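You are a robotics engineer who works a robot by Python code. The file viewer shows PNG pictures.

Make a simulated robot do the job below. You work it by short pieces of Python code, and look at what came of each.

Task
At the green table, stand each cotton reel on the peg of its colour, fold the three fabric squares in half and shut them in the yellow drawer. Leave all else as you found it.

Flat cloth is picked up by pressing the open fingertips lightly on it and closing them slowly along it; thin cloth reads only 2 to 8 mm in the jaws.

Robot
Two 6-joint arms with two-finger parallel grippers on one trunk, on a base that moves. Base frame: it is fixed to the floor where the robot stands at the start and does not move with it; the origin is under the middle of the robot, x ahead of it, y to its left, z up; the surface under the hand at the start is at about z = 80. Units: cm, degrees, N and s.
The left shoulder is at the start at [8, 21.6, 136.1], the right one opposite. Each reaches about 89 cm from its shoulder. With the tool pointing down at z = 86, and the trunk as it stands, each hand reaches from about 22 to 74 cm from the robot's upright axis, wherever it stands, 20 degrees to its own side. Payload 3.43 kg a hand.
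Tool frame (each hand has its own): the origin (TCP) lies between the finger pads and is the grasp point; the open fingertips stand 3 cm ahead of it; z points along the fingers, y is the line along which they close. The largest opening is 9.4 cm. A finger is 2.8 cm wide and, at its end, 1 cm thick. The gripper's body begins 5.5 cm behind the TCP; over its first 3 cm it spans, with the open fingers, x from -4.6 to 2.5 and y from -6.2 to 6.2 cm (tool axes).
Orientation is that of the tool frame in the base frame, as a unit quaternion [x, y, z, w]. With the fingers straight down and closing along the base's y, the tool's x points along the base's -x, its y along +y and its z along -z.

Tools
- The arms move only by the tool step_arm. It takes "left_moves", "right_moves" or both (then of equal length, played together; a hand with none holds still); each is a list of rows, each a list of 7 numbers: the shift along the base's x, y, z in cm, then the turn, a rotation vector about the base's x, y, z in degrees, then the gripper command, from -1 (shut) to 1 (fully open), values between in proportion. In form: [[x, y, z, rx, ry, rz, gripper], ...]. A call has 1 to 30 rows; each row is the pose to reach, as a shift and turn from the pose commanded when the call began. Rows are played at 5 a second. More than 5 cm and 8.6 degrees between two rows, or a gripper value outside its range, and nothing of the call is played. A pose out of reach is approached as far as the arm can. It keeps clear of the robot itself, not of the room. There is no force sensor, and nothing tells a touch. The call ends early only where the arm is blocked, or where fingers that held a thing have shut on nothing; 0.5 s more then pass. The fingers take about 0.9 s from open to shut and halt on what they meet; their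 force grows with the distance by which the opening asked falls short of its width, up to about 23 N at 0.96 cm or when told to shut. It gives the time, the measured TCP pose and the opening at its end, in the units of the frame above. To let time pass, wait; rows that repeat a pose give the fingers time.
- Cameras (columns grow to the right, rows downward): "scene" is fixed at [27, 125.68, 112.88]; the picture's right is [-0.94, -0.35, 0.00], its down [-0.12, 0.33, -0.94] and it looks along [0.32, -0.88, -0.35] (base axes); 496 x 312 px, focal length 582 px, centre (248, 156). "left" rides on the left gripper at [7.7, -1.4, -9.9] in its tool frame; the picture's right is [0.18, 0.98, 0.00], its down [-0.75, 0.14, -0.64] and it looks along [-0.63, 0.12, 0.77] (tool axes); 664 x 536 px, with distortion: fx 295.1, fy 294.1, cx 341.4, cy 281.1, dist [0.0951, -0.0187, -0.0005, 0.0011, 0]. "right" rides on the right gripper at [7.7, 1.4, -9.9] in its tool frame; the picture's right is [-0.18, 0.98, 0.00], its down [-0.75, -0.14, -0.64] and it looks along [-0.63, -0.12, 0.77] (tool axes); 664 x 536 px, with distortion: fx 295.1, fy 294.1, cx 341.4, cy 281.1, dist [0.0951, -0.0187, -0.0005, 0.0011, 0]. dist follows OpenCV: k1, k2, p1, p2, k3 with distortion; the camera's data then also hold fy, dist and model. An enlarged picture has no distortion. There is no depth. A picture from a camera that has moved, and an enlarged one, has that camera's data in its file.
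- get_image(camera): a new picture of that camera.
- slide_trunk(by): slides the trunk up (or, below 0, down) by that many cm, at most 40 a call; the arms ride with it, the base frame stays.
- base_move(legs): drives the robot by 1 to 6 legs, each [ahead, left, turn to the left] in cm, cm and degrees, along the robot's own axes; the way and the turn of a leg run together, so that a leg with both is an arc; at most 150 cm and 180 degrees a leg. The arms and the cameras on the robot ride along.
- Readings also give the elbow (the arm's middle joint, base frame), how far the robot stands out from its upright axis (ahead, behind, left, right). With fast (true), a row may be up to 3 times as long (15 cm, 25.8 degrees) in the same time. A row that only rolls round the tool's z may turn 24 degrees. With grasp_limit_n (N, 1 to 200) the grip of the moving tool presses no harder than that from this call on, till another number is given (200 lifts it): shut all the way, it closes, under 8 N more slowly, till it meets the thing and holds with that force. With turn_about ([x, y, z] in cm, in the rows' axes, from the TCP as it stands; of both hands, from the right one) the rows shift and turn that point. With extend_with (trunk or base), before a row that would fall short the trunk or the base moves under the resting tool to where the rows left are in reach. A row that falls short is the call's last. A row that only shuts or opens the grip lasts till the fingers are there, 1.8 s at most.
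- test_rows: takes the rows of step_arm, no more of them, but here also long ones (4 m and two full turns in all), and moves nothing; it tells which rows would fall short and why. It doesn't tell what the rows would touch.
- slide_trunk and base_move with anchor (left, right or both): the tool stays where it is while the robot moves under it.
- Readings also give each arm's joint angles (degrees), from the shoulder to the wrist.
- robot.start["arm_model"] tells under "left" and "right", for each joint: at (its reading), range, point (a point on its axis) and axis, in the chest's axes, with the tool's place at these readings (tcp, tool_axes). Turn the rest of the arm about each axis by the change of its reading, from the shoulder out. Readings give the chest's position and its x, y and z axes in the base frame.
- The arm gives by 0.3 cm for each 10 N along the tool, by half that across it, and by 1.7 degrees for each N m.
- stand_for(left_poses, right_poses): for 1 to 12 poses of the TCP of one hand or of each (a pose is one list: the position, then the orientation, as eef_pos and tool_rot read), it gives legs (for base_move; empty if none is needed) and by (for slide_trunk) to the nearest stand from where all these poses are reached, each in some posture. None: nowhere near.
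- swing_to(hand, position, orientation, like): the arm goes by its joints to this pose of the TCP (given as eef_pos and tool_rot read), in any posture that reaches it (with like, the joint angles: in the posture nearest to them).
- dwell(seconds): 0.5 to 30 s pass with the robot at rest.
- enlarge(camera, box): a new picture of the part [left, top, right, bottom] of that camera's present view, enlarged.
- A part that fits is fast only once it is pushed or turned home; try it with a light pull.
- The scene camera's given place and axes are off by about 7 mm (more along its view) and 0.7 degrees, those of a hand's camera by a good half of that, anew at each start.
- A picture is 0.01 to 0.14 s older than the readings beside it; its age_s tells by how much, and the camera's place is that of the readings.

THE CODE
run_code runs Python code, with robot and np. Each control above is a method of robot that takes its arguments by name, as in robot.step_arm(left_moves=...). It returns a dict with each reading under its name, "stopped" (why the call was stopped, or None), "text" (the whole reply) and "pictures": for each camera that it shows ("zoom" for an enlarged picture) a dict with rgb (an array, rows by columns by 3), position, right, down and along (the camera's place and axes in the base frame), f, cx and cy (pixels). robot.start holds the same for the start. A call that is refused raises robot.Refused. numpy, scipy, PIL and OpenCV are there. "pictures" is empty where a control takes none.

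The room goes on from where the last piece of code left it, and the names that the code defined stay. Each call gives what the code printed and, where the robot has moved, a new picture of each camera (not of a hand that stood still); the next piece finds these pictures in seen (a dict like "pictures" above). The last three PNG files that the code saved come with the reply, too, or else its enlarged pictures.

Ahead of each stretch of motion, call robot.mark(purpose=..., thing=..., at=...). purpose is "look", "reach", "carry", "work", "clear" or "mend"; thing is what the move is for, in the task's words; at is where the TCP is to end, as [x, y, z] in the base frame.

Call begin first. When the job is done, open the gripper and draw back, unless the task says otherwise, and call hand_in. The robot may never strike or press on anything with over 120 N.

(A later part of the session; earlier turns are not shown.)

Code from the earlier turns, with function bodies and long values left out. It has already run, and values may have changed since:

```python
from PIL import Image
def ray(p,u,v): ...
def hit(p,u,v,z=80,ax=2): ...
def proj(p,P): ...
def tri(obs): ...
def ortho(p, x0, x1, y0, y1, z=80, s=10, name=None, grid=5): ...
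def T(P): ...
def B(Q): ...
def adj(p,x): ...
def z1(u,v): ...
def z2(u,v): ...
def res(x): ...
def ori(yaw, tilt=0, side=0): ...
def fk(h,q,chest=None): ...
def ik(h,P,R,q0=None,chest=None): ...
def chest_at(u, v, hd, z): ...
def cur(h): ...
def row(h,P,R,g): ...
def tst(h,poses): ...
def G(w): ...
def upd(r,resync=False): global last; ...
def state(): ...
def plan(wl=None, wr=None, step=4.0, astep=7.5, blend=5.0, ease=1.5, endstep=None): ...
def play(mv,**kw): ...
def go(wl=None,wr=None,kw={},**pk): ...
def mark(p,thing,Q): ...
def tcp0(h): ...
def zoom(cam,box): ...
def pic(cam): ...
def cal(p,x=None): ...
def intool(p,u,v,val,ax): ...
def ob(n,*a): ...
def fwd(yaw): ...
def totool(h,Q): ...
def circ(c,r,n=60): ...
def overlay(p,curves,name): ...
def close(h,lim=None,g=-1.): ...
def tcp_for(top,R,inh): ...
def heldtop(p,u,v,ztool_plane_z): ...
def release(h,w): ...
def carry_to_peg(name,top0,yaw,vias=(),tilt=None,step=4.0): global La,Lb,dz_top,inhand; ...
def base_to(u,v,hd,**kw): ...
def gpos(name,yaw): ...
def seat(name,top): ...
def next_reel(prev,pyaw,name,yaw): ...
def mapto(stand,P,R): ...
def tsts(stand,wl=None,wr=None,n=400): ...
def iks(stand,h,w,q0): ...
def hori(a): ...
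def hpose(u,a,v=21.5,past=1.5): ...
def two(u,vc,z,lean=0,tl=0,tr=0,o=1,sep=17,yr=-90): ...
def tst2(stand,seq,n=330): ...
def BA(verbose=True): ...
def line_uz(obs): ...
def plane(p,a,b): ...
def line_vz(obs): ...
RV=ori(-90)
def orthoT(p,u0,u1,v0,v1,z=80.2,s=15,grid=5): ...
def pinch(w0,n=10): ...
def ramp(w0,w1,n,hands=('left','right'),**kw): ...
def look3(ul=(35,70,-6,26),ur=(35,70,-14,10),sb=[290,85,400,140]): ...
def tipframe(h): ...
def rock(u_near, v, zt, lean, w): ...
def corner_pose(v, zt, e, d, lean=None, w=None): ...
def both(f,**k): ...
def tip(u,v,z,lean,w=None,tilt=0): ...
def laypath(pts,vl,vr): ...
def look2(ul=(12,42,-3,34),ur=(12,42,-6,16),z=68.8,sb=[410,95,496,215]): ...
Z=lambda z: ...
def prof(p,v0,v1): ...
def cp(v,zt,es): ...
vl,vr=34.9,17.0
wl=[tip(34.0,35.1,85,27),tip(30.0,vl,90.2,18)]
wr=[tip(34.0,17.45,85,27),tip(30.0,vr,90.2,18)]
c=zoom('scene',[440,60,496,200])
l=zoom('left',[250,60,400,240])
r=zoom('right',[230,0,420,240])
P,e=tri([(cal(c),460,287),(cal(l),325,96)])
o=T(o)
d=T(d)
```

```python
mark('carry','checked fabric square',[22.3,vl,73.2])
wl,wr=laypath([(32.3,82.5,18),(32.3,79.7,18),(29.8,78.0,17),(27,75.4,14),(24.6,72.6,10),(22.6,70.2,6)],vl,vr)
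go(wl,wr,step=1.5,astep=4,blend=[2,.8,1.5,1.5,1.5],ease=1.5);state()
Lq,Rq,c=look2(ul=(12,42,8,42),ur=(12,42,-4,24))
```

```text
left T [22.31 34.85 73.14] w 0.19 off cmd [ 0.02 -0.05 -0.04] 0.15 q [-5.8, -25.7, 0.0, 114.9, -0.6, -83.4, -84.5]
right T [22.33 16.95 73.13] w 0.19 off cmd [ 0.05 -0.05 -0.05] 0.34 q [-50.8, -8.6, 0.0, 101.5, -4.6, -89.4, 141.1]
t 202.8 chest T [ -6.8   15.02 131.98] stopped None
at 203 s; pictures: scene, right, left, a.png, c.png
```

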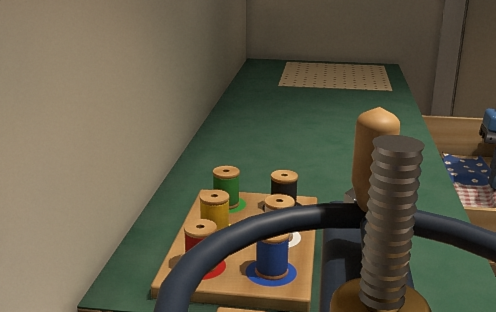

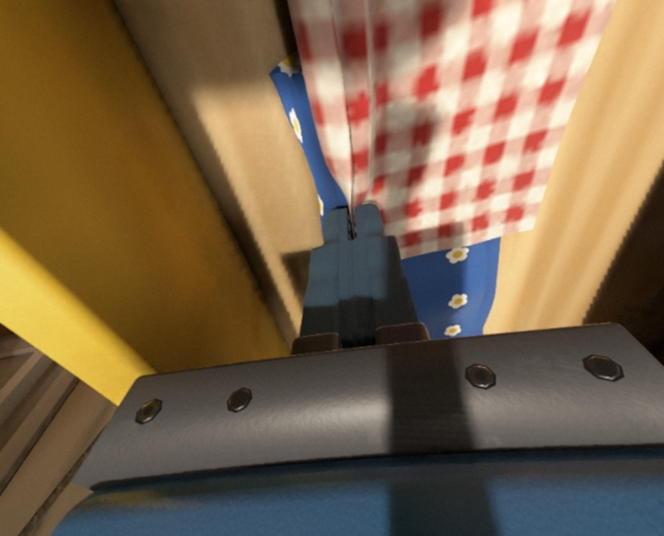

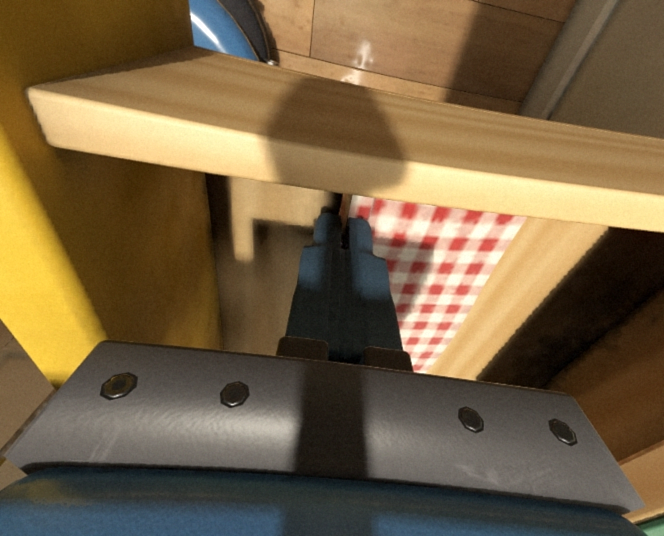

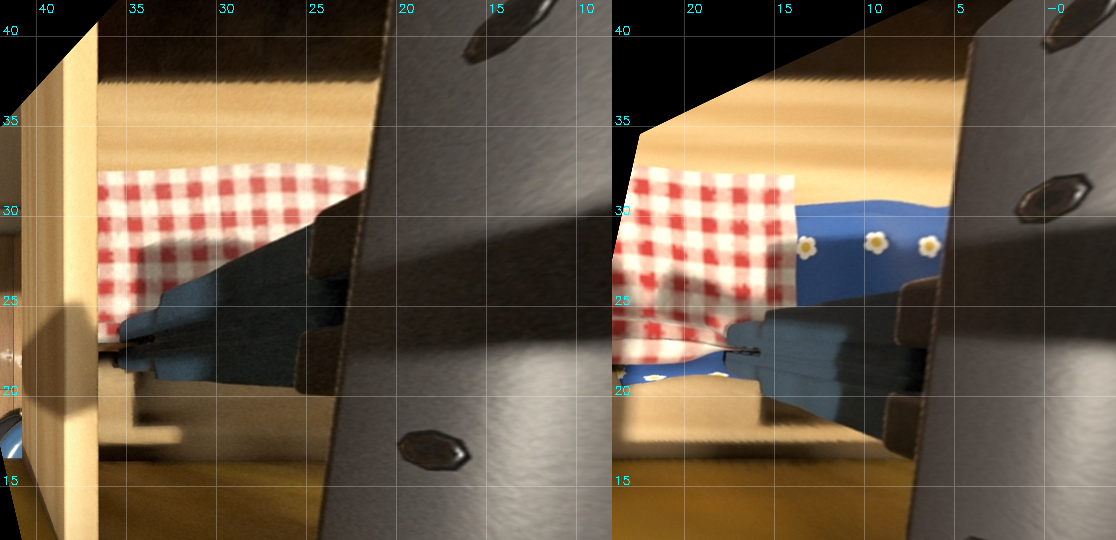

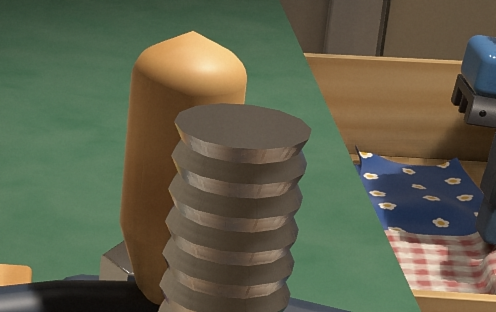

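```python
mark('carry','checked fabric square',[21.4,vl,72.9])
wl,wr=laypath([(21.5,69.9,2)],vl,vr);go(wl,wr,step=.6,ease=.5)
mark('clear','checked fabric square',[22,vl,86])
wl,wr=both(lambda v,zt:[tip(21.2,v,69.9,2,1.2),tip(20.5,v,70.0,2,2.0)])
play(plan(wl,wr,step=.4,ease=.3))
wl,wr=both(lambda v,zt:[tip(20.5,v,74,2,2.0),tip(23,v,83,0,4.0)])
go(wl,wr,step=3,blend=3);state()
Lq,Rq,c=look2(ul=(12,42,8,42),ur=(12,42,-4,28))
```

```text
Traceback (most recent call last):
  File "code106", line 7, in <module>
    go(wl,wr,step=3,blend=3);state()
    ~~^^^^^^^^^^^^^^^^^^^^^^
  File "code9", line 55, in go
    assert 'every row is in reach' in t,t
           ^^^^^^^^^^^^^^^^^^^^^^^^^^^^
AssertionError: right hand would fall short: row 7 (row 7: joint 5 at its end (1 is at the shoulder); short by 0.5 cm and 0.0 degrees; the last pose is in reach with the trunk moved by 5.0 cm; with extend_with the robot looks for a place from which the rows are in reach)
at 205 s; pictures: scene, right, left
```

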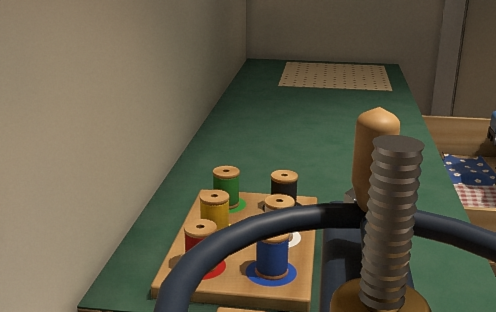

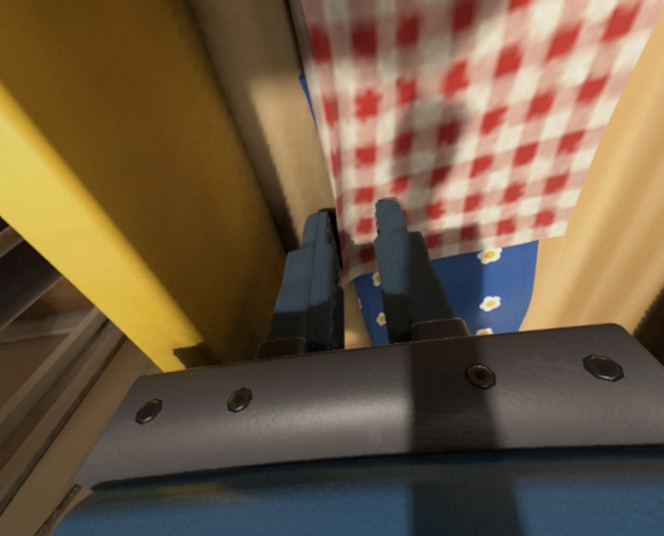

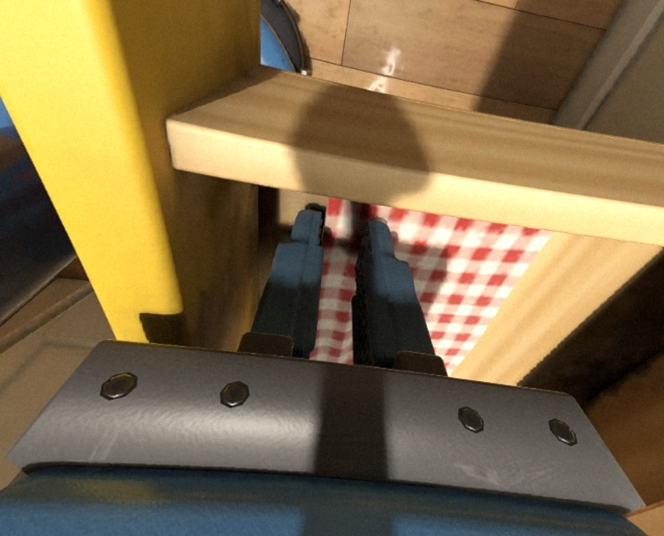

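```python
A=lambda *x:np.array(x,float)
wl=[tip(20.6,vl,75,2,2.0),tip(25,vl,82,0,4.0),(A(29,35.5,87),RV,7),(A(30,36,88),RV,9.4)]
wr=[tip(20.6,vr,75,2,2.0),tip(27,vr-2,83,0,4.0),(A(46,-8,88),RV,9.4),(A(52,-12.6,86),RV,9.4)]
mv=plan(wl,wr,step=3.5,blend=[3,5,5]);print(len(mv['left_moves']),robot.test_rows(**mv)['text'])
mark('reach','dotted fabric square',[52,-12.6,86])
go(wl,wr,step=3.5,blend=[3,5,5]);state()
Lq=pic('left');Rq=pic('right')
Image.fromarray(np.hstack([orthoT(Lq,12,42,8,42,s=18,z=68.9),orthoT(Rq,36,66,-36,0,s=18)])).save('a.png')
c=zoom('scene',[410,95,496,215]);Image.fromarray(c['rgb']).save('c.png')
```

```text
17 left hand would fall short: row 10, 11, 12, 13, 14, 15, 16, 17 (row 10: joint 5 at its end (1 is at the shoulder); short by 0.6 cm and 0.0 degrees; the last pose is in reach with the trunk moved by 5.0 cm; with extend_with the robot looks for a place from which the rows are in reach)
right hand would fall short: row 6, 7, 8, 9, 10, 11, 12 (row 6: joint 5 at its end (1 is at the shoulder); short by 0.9 cm and 0.0 degrees; another posture of the arm reaches the last pose; with extend_with the robot looks for a place from which the rows are in reach)
Traceback (most recent call last):
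  File "code107", line 6, in <module>
    go(wl,wr,step=3.5,blend=[3,5,5]);state()
    ~~^^^^^^^^^^^^^^^^^^^^^^^^^^^^^^
  File "code9", line 55, in go
    assert 'every row is in reach' in t,t
           ^^^^^^^^^^^^^^^^^^^^^^^^^^^^
AssertionError: left hand would fall short: row 10, 11, 12, 13, 14, 15, 16, 17 (row 10: joint 5 at its end (1 is at the shoulder); short by 0.6 cm and 0.0 degrees; the last pose is in reach with the trunk moved by 5.0 cm; with extend_with the robot looks for a place from which the rows are in reach)
right hand would fall short: row 6, 7, 8, 9, 10, 11, 12 (row 6: joint 5 at its end (1 is at the shoulder); short by 0.9 cm and 0.0 degrees; another posture of the arm reaches the last pose; with extend_with the robot looks for a place from which the rows are in reach)
at 205 s; pictures: scene
```

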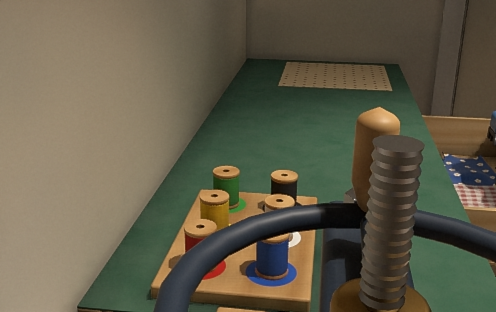

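```python
Ln=lambda a:ori(-90,0,a)
wl=[tip(20.9,vl,75,4,2.0),tip(26,vl,82,10,4.0),(A(29,35.5,86),Ln(12),7),(A(30,36,87),Ln(12),9.4)]
wr=[tip(20.9,vr,75,4,2.0),tip(28,vr-2,82.5,12,4.0),(A(45,-7,87),Ln(10),9.4),(A(52,-12.6,85),RV,9.4)]
mv=plan(wl,wr,step=3.5,blend=[3,5,5]);print(len(mv['left_moves']),robot.test_rows(**mv)['text'])
wr2=wr+[(A(52,-12.6,83.02),RV,9.4),(A(52,22.2,83.02),RV,9.4),(A(52,22.2,84.8),RV,9.4),(A(49.3,4.2,84.8),RV,9.4),(A(49.3,4.2,83),RV,9.4),(A(33.3,4.2,83),RV,9.4)]
mv=plan(None,wr2,step=6,astep=12,blend=.1,ease=.1);print(len(mv['right_moves']),robot.test_rows(**mv)['text'])
wl2=wl+[(A(49.3,22,85),RV,9.4),(A(49.3,22,83),RV,9.4),(A(33.3,22,83),RV,9.4)]
mv=plan(wl2,None,step=5,astep=12,blend=.1,ease=.1);print(len(mv['left_moves']),robot.test_rows(**mv)['text'])
```

```text
17 every row is in reach
22 every row is in reach
14 every row is in reach
at 205 s; pictures: scene
```

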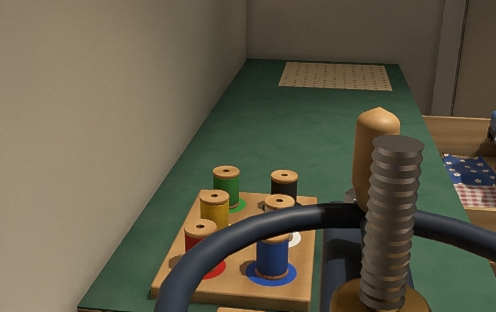

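```python
mark('reach','dotted fabric square',[52,-12.6,85])
go(wl,wr,step=3.5,blend=[3,5,5]);state()
Lq=pic('left');Rq=pic('right')
Image.fromarray(np.hstack([orthoT(Lq,12,42,8,42,s=18,z=68.9),orthoT(Rq,36,66,-36,0,s=18)])).save('a.png')
c=zoom('scene',[410,95,496,215]);Image.fromarray(c['rgb']).save('c.png')
```

```text
left T [29.98 35.96 86.97] w 9.36 off cmd [-0.02 -0.04 -0.03] 0.22 q [-2.0, -14.1, 0.0, 131.1, -0.4, -105.1, -88.5]
right T [ 52.08 -12.71  85.01] w 9.36 off cmd [ 0.08 -0.11  0.01] 0.32 q [7.4, 26.6, 0.0, 77.8, 0.1, -104.7, 83.0]
t 208.4 chest T [ -6.8   15.   131.99] stopped None
at 208 s; pictures: scene, right, left, a.png, c.png
```

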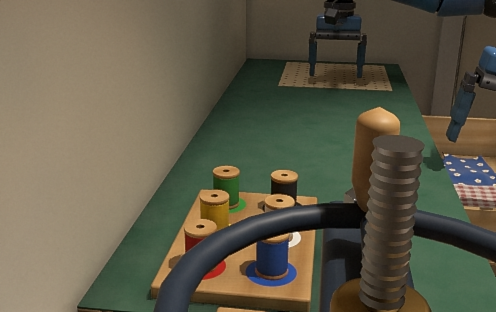

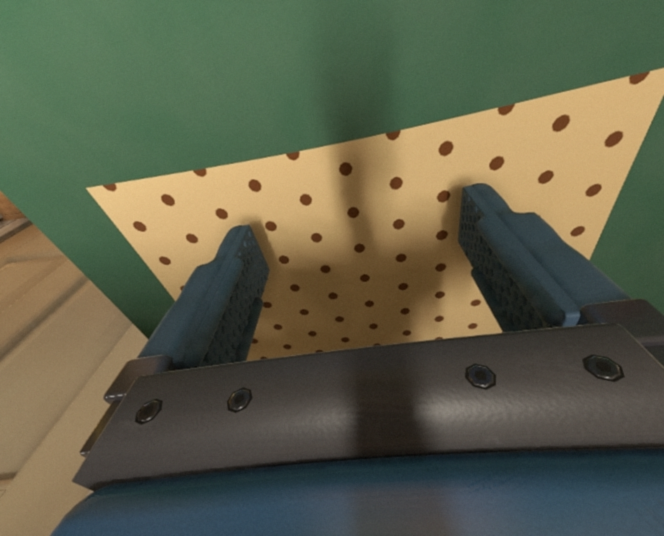

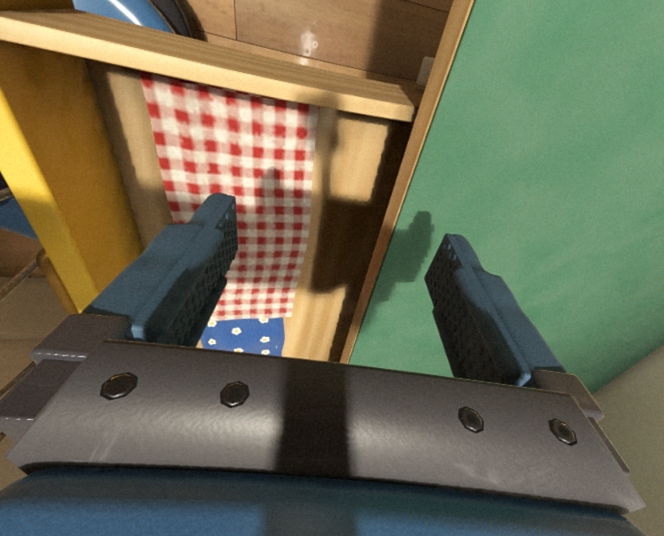

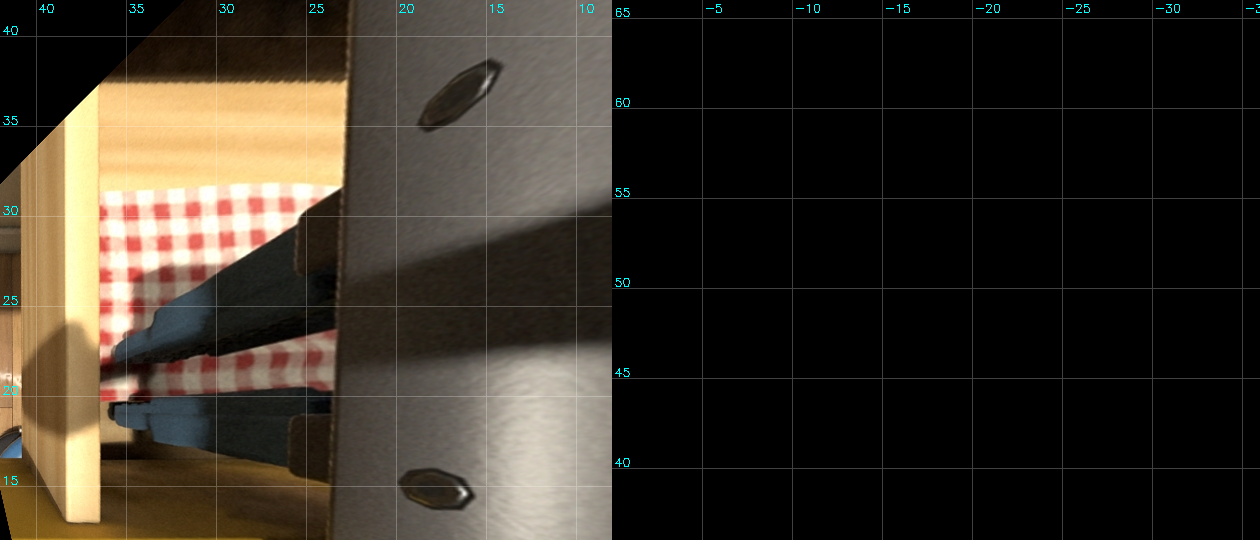

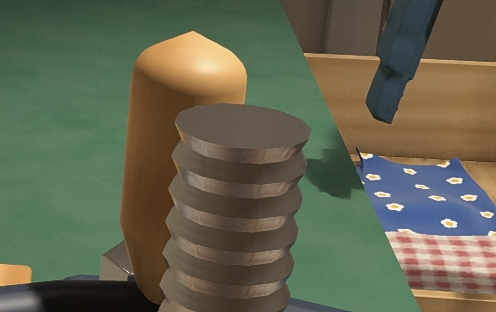

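```python
def fresh(h):
    q=robot.get_image(camera=h)['pictures'][h];q['cam']=h
    if h!='scene': q['tcp']=cur(h)
    return q
Lq=fresh('left');Rq=fresh('right')
Image.fromarray(np.hstack([orthoT(Lq,12,42,8,42,s=18,z=68.9),orthoT(Rq,36,66,-36,0,s=18)])).save('a.png')
l=zoom('left',[120,50,400,370]);Image.fromarray(l['rgb']).save('b.png')
```

```text
at 208 s; pictures: a.png, b.png
```

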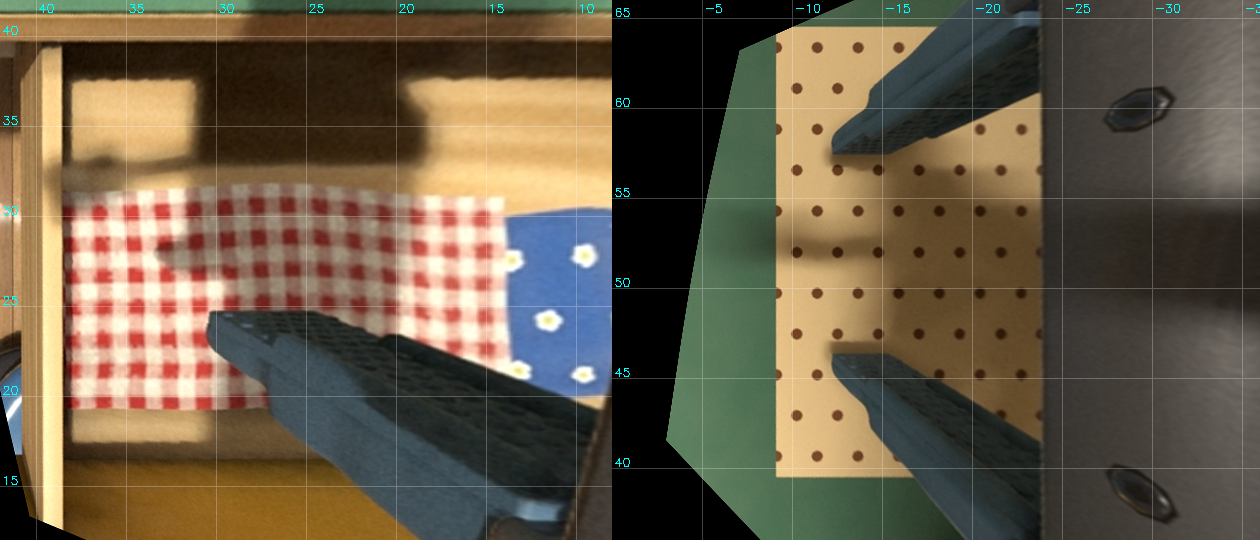

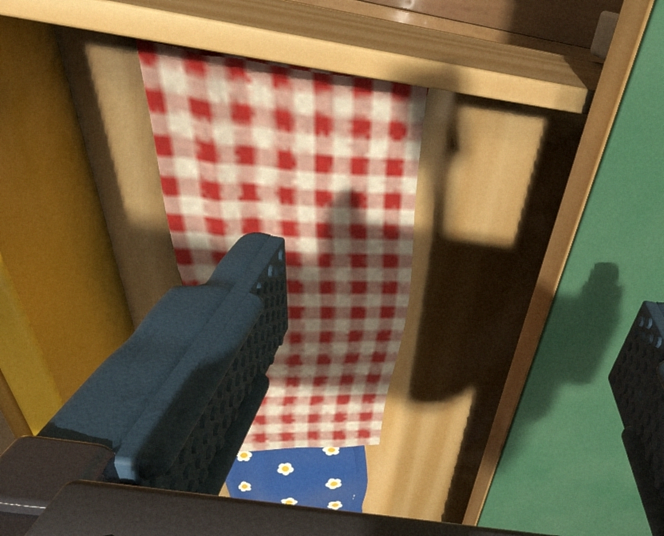

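```python
mark('carry','dotted fabric square',[52,22.2,83.0])
wr=[(A(52,-12.7,83.02),RV,9.4),(A(52,-2.7,83.02),RV,9.4)]
go(None,wr,step=1.3,blend=.05,ease=1.5);state()
Rq=fresh('right')
Image.fromarray(orthoT(Rq,36,68,-26,10,s=18)).save('a.png')
c=zoom('scene',[260,40,420,130]);Image.fromarray(c['rgb']).save('c.png')
```

```text
left T [29.96 35.95 86.96] w 9.36 off cmd [-0.04 -0.05 -0.04] 0.22 q [-2.1, -14.1, 0.0, 131.0, -0.5, -105.1, -88.5]
right T [52.05 -2.84 83.13] w 9.36 off cmd [ 0.05 -0.14  0.11] 0.16 q [-3.8, 25.6, 0.0, 76.0, -0.2, -101.5, 94.2]
t 211.1 chest T [ -6.83  14.98 131.98] stopped None
at 211 s; pictures: scene, right, a.png, c.png
```

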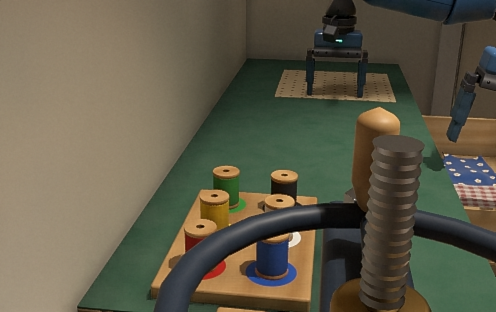

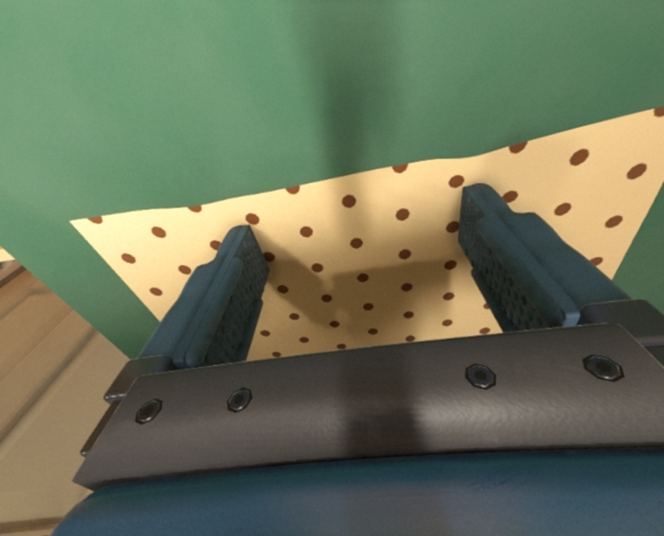

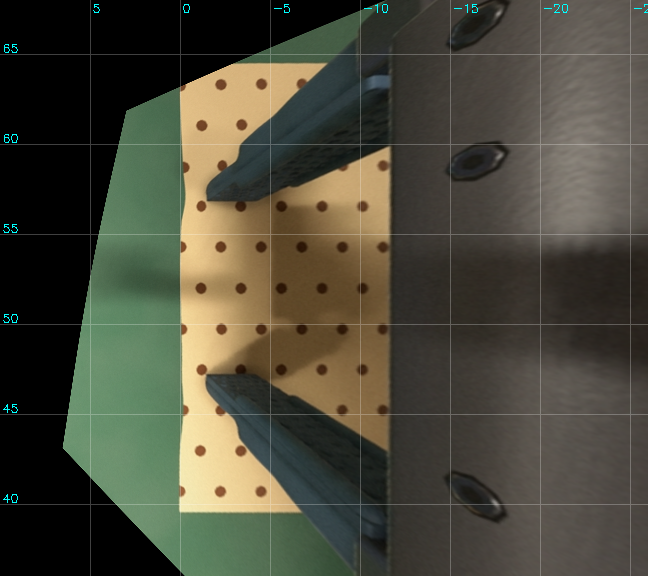

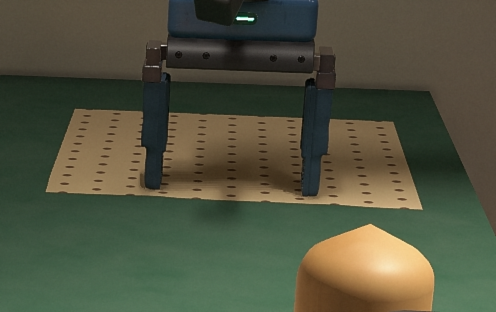

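```python
wr=[(A(52,22.6,83.03),RV,9.4)]
go(None,wr,step=1.5,ease=1.5);state()
Rq=fresh('right');Lq=fresh('left')
Image.fromarray(np.hstack([orthoT(Lq,34,68,-4,32,s=18),orthoT(Rq,34,68,-4,32,s=18)])).save('a.png')
c=zoom('scene',[240,70,440,170]);Image.fromarray(c['rgb']).save('c.png')
```

```text
left T [29.95 35.95 86.96] w 9.36 off cmd [-0.05 -0.05 -0.04] 0.22 q [-2.1, -14.1, 0.0, 131.0, -0.5, -105.1, -88.5]
right T [52.02 22.53 83.13] w 9.36 off cmd [ 0.02 -0.07  0.1 ] 0.16 q [-29.5, 41.2, 0.0, 49.1, -0.2, -90.4, 119.9]
t 215.1 chest T [ -6.83  14.98 131.98] stopped None
at 215 s; pictures: scene, right, a.png, c.png
```

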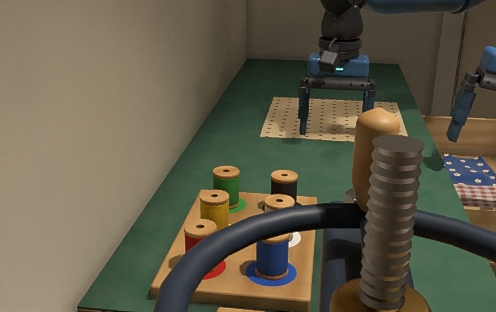

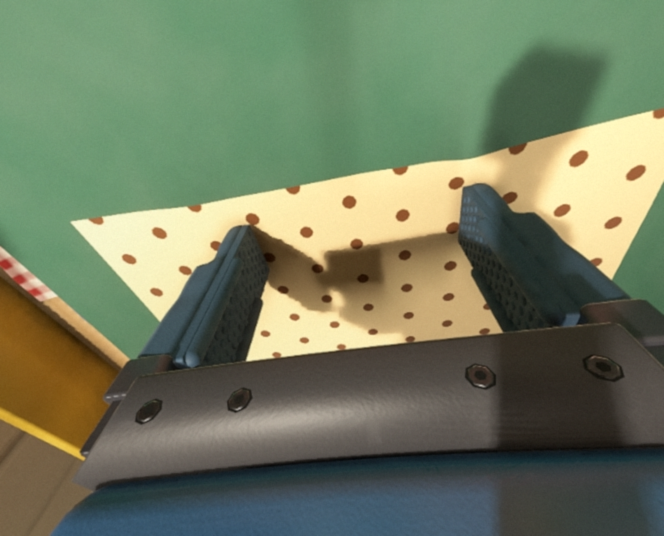

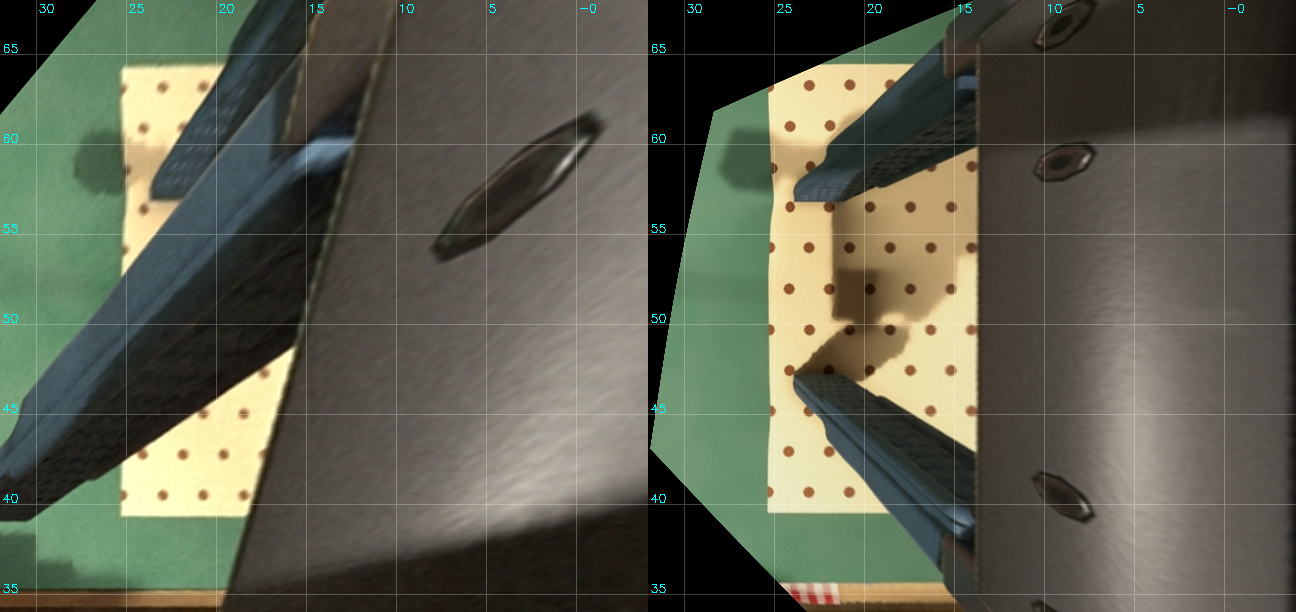

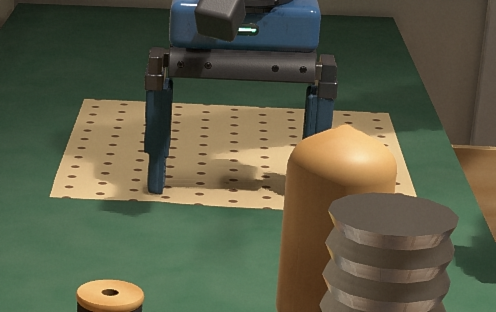

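```python
vl,vr=21.6,4.1
mark('reach','dotted fabric square',[49.95,vl,83])
wr=[(A(52,22.3,85.2),RV,9.4),(A(50.2,vr+1,85.5),RV,9.4),(A(49.95,vr,84.3),RV,9.4)]
wl=[(A(32,35.5,86.8),Ln(11),9.4),(A(49,vl+1,85.7),RV,9.4),(A(49.95,vl,84.3),RV,9.4)]
go(wl,wr,step=3.0,blend=[1.5,2],ease=1.5);state()
Lq,Rq,c=look3(ul=(34,68,-4,32),ur=(34,68,-6,18),sb=[240,70,440,170])
```

```text
left T [49.96 21.64 84.21] w 9.36 off cmd [ 0.01  0.04 -0.09] 0.33 q [-17.5, 26.4, 0.0, 76.6, 0.0, -103.2, -72.7]
right T [50.03  4.03 84.24] w 9.36 off cmd [ 0.08 -0.07 -0.06] 0.01 q [-11.8, 24.0, 0.0, 80.5, 0.0, -104.5, 102.2]
t 217.8 chest T [ -6.79  15.02 131.99] stopped None
at 218 s; pictures: scene, right, left, a.png, c.png
```

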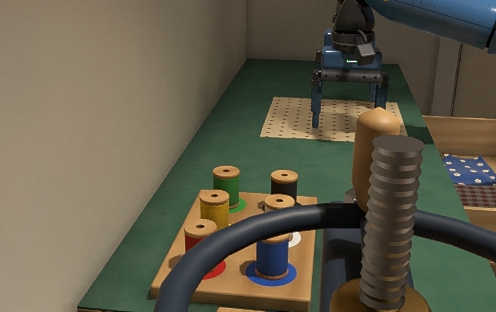

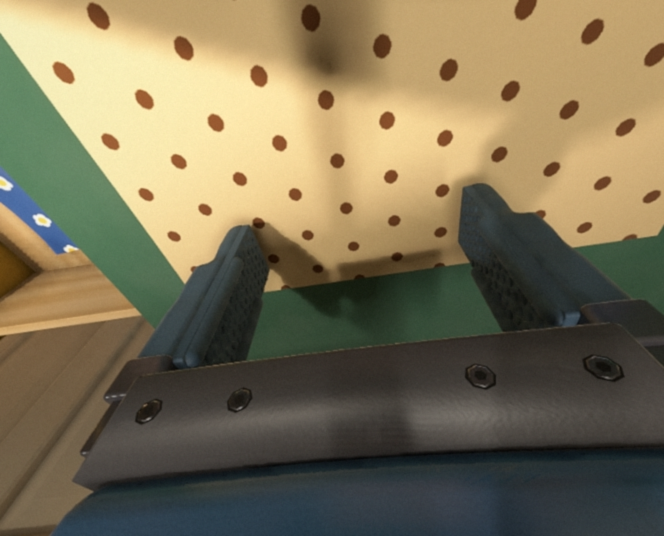

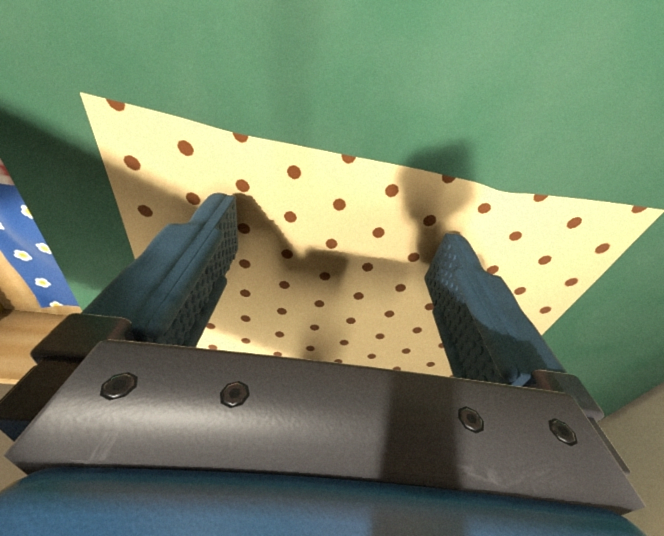

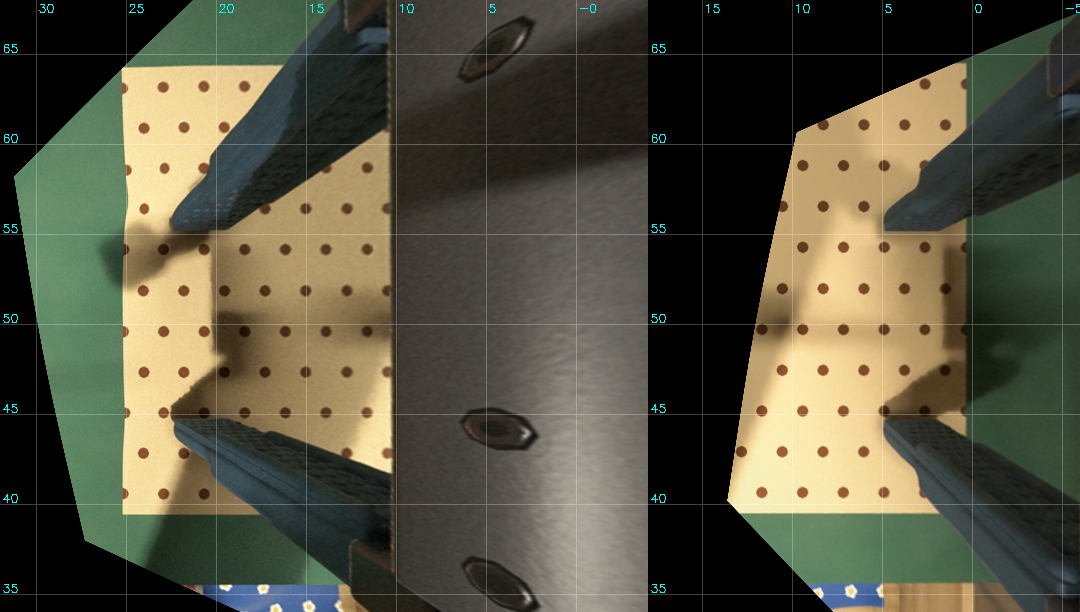

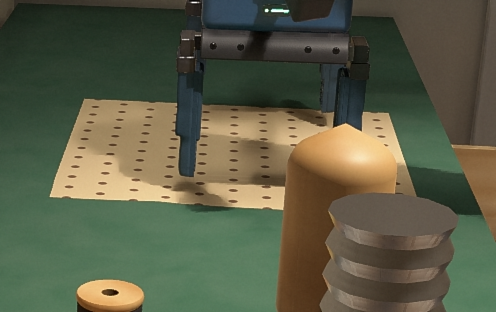

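```python
mark('work','dotted fabric square',[33.4,vl,83])
wl=[(A(49.95,vl,83.0),RV,9.4),(A(41,vl,83.0),RV,9.4)]
wr=[(A(49.9,vr,83.04),RV,9.4),(A(40.95,vr,83.04),RV,9.4)]
go(wl,wr,step=.9,blend=.05,ease=1.2);state()
Lq,Rq,c=look3(ul=(28,60,-4,32),ur=(28,60,-6,18),sb=[290,80,470,170])
```

```text
left T [41.11 21.6  83.1 ] w 9.34 off cmd [0.11 0.   0.1 ] 0.31 q [-21.0, 12.4, 0.0, 95.4, 0.0, -107.8, -69.2]
right T [41.1   4.07 83.13] w 9.31 off cmd [ 0.15 -0.03  0.09] 0.19 q [-14.5, 9.8, 0.0, 98.9, -0.1, -108.7, 105.0]
t 220.7 chest T [ -6.8   15.   131.99] stopped None
at 222 s; pictures: scene, right, left, a.png, c.png
```

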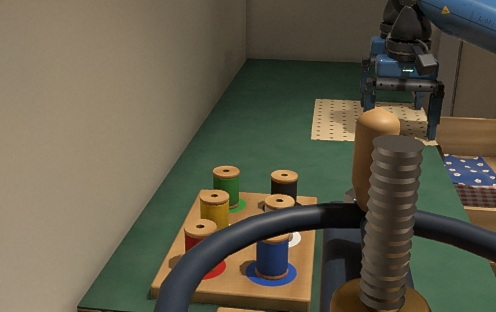

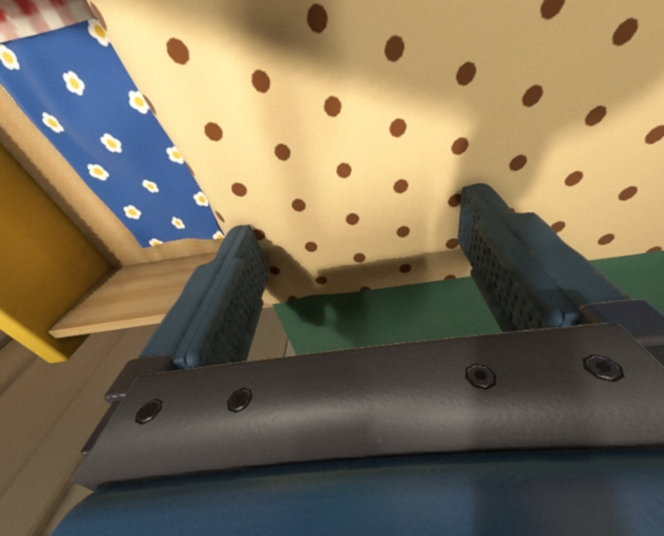

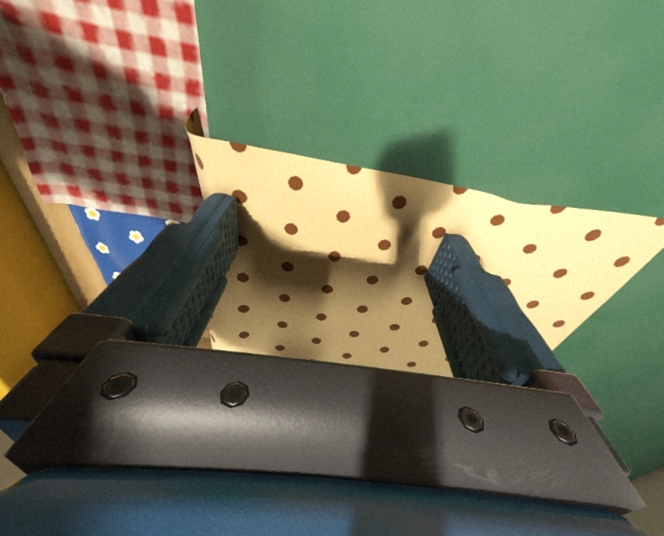

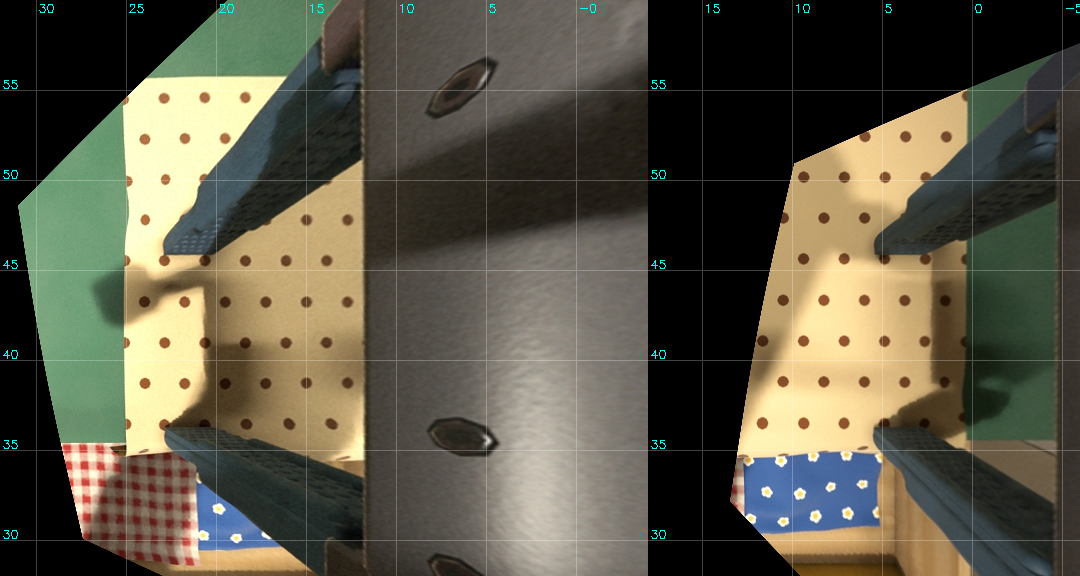

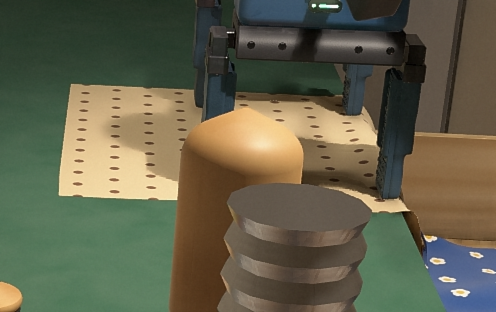

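```python
wl=[(A(33.5,vl,82.98),RV,9.4)]
wr=[(A(33.45,vr,83.02),RV,9.4)]
go(wl,wr,step=.8,ease=1.2);state()
Lq,Rq,c=look3(ul=(28,55,-4,32),ur=(28,55,-6,18),sb=[320,80,490,180])
```

```text
left T [33.58 21.56 83.06] w 9.41 off cmd [ 0.08 -0.04  0.08] 0.52 q [-25.4, 1.6, 0.0, 109.0, -0.2, -110.2, -64.8]
right T [33.58  4.06 83.08] w 9.38 off cmd [ 0.13 -0.04  0.06] 0.5 q [-17.8, -1.5, 0.0, 112.5, -0.2, -110.5, 108.3]
t 224.3 chest T [ -6.78  15.02 131.99] stopped None
at 224 s; pictures: scene, right, left, a.png, c.png
```

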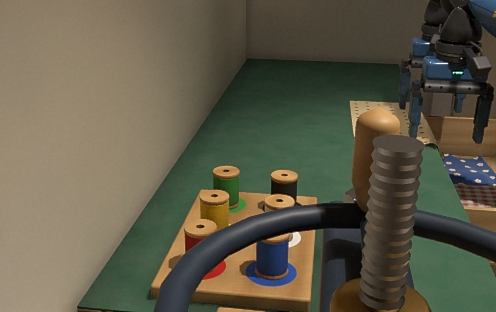

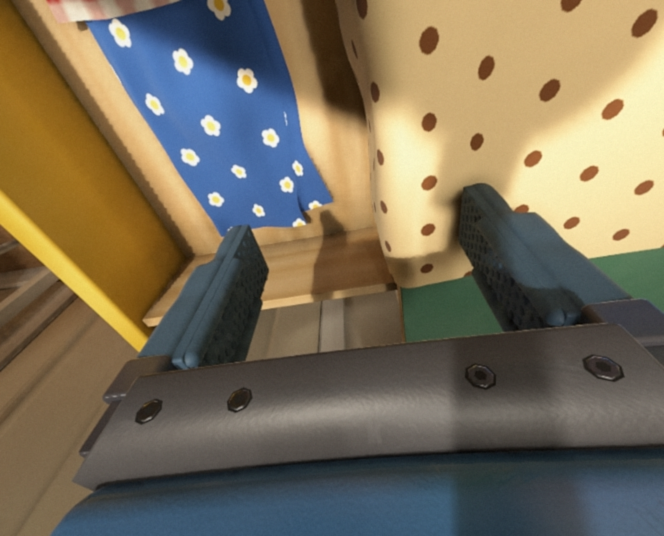

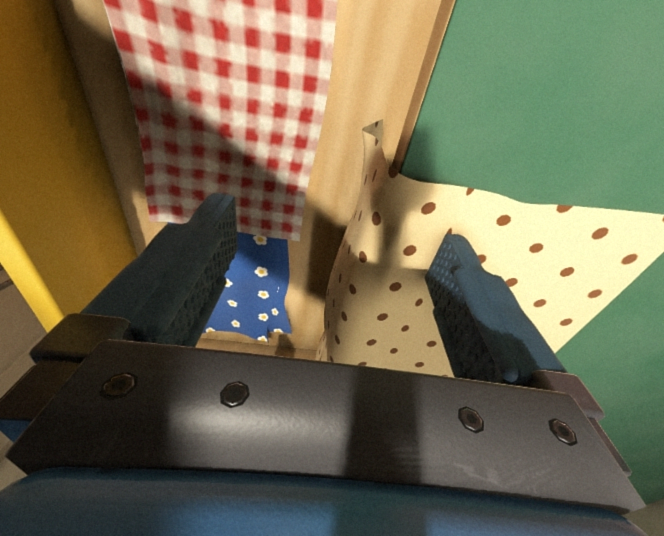

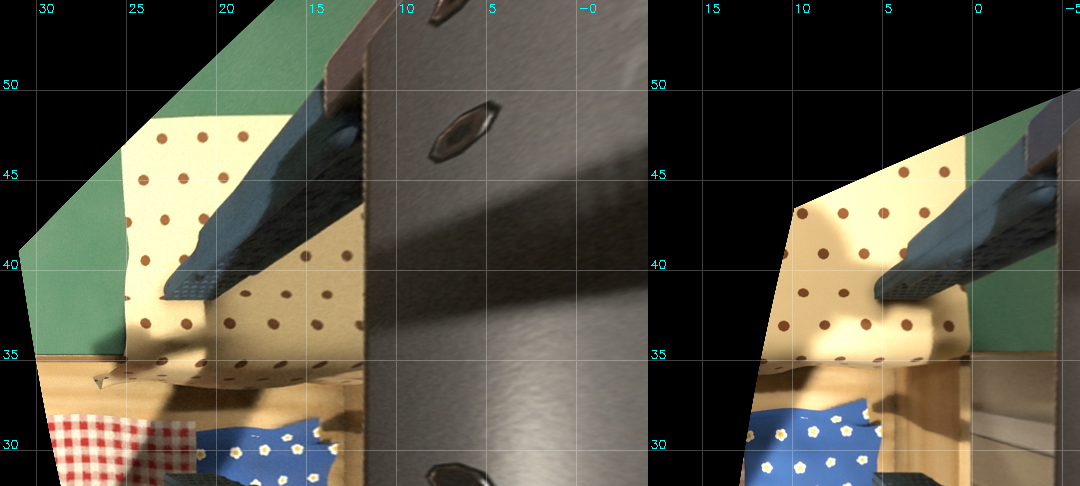

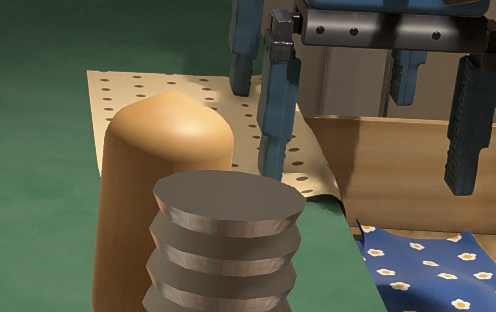

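```python
mark('work','dotted fabric square',[35.0,vl,82.1])
def cp2(v,zt,es,d): return [corner_pose(v,zt,es[0],0,3,7.5),corner_pose(v,zt,es[1],0,9,5.2),corner_pose(v,zt,es[2],0,17,4.5),corner_pose(v,zt,es[3],0,24,4.0),corner_pose(v,zt,es[3],d)]
wl=cp2(vl,80.0,[2.8,2.65,2.5,2.4],1.15);wr=cp2(vr,80.04,[2.7,2.45,2.25,2.15],1.1)
mv=plan(wl,wr,step=.5,astep=4,blend=.2,ease=1)
for k in mv:
    a=np.array(mv[k]);a[:,6]=np.r_[a[1:,6],a[-1,6]];mv[k]=a.tolist()
print(len(mv['left_moves']),robot.test_rows(**mv)['text'])
play(mv);state()
Lq,Rq,c=look3(ul=(28,55,-4,32),ur=(28,55,-6,18),sb=[370,90,470,160])
```

```text
9 every row is in reach
left T [34.98 21.6  82.23] w 2.64 off cmd [-0.27 -0.    0.1 ] 0.31 q [-31.3, -9.4, 0.0, 115.1, -13.0, -83.5, -60.3]
right T [34.89  4.06 82.24] w 2.45 off cmd [-0.17 -0.04  0.08] 0.23 q [-22.9, -13.9, 0.0, 118.8, -10.4, -79.9, 113.1]
t 226.8 chest T [ -6.97  15.   131.98] stopped None
at 227 s; pictures: scene, right, left, a.png, c.png
```

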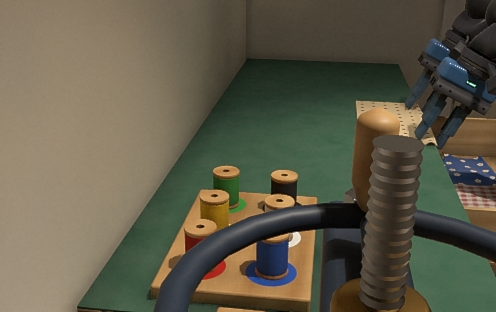

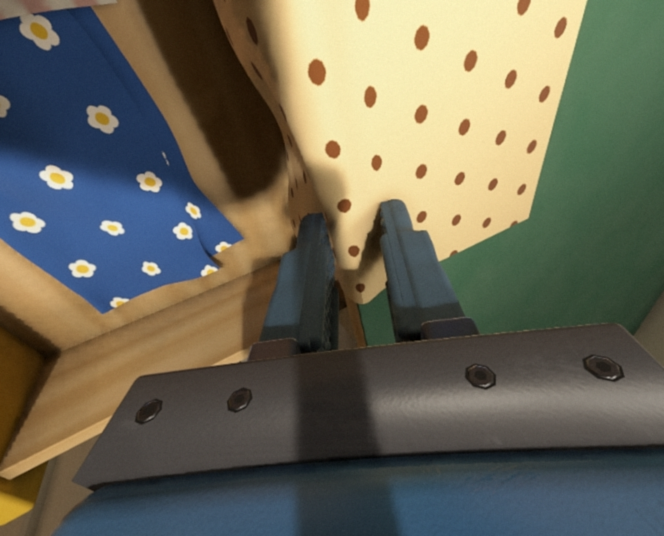

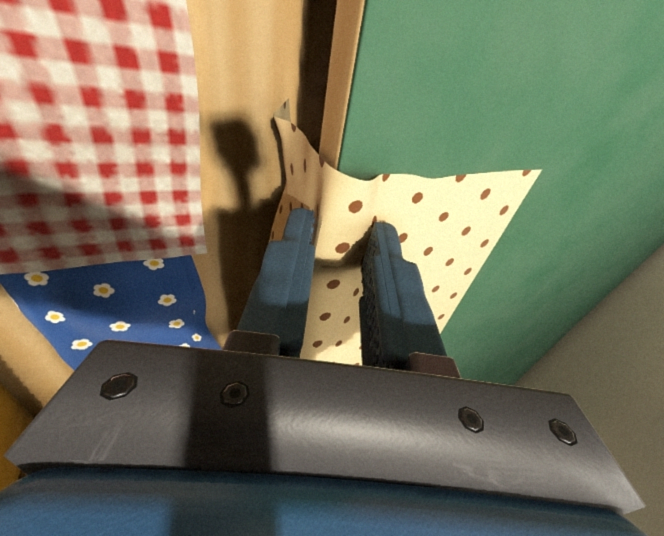

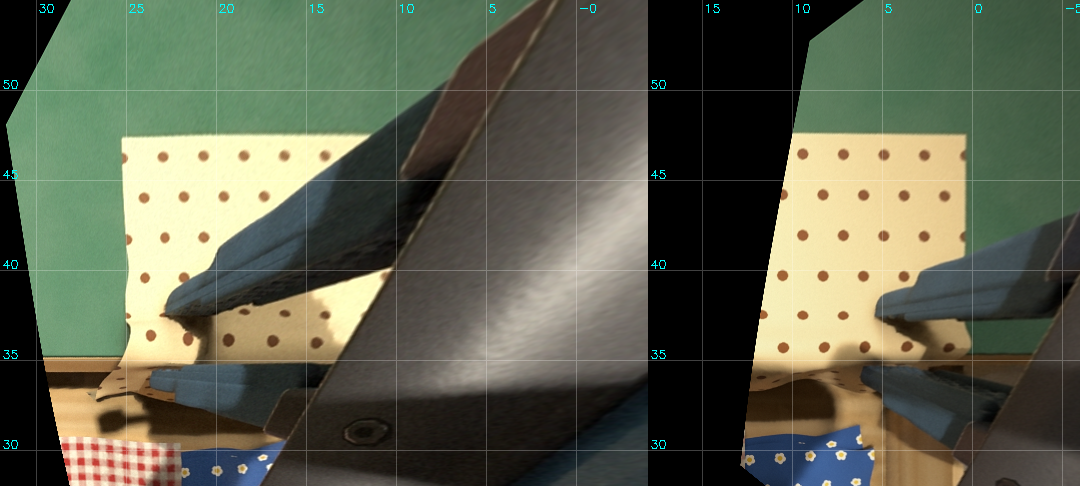

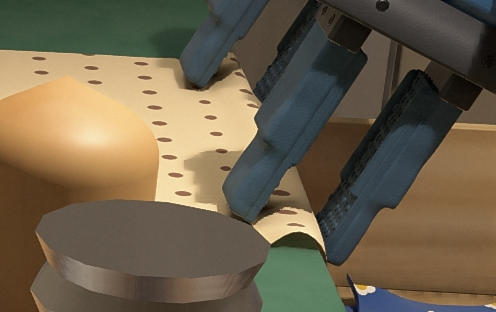

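```python
mark('work','dotted fabric square',[33.9,vl,82.7])
def sh(w,du): return [(P+A(du,0,0),R,o) for P,R,o in w]
wl=sh([corner_pose(vl,80.0,1.2,0.575),corner_pose(vl,80.03,0,0,25.6,0)],-.08)
wr=sh([corner_pose(vr,80.04,1.075,0.55),corner_pose(vr,80.07,0,0,27,0)],-.08)
play(plan(wl,wr,step=.25,ease=.3));state()
Lq,Rq,c=look3(ul=(28,55,-4,32),ur=(28,55,-6,18),sb=[370,90,470,160])
```

```text
left T [33.88 21.57 82.71] w 0.19 off cmd [-0.09 -0.03 -0.03] 0.21 q [-32.5, -10.9, 0.0, 117.4, -13.3, -84.5, -59.3]
right T [33.84  4.08 82.71] w 0.19 off cmd [-0.06 -0.02 -0.03] 0.03 q [-24.1, -15.4, 0.0, 120.9, -11.0, -80.8, 113.9]
t 229.3 chest T [ -6.84  15.01 131.98] stopped None
at 230 s; pictures: scene, right, left, a.png, c.png
```

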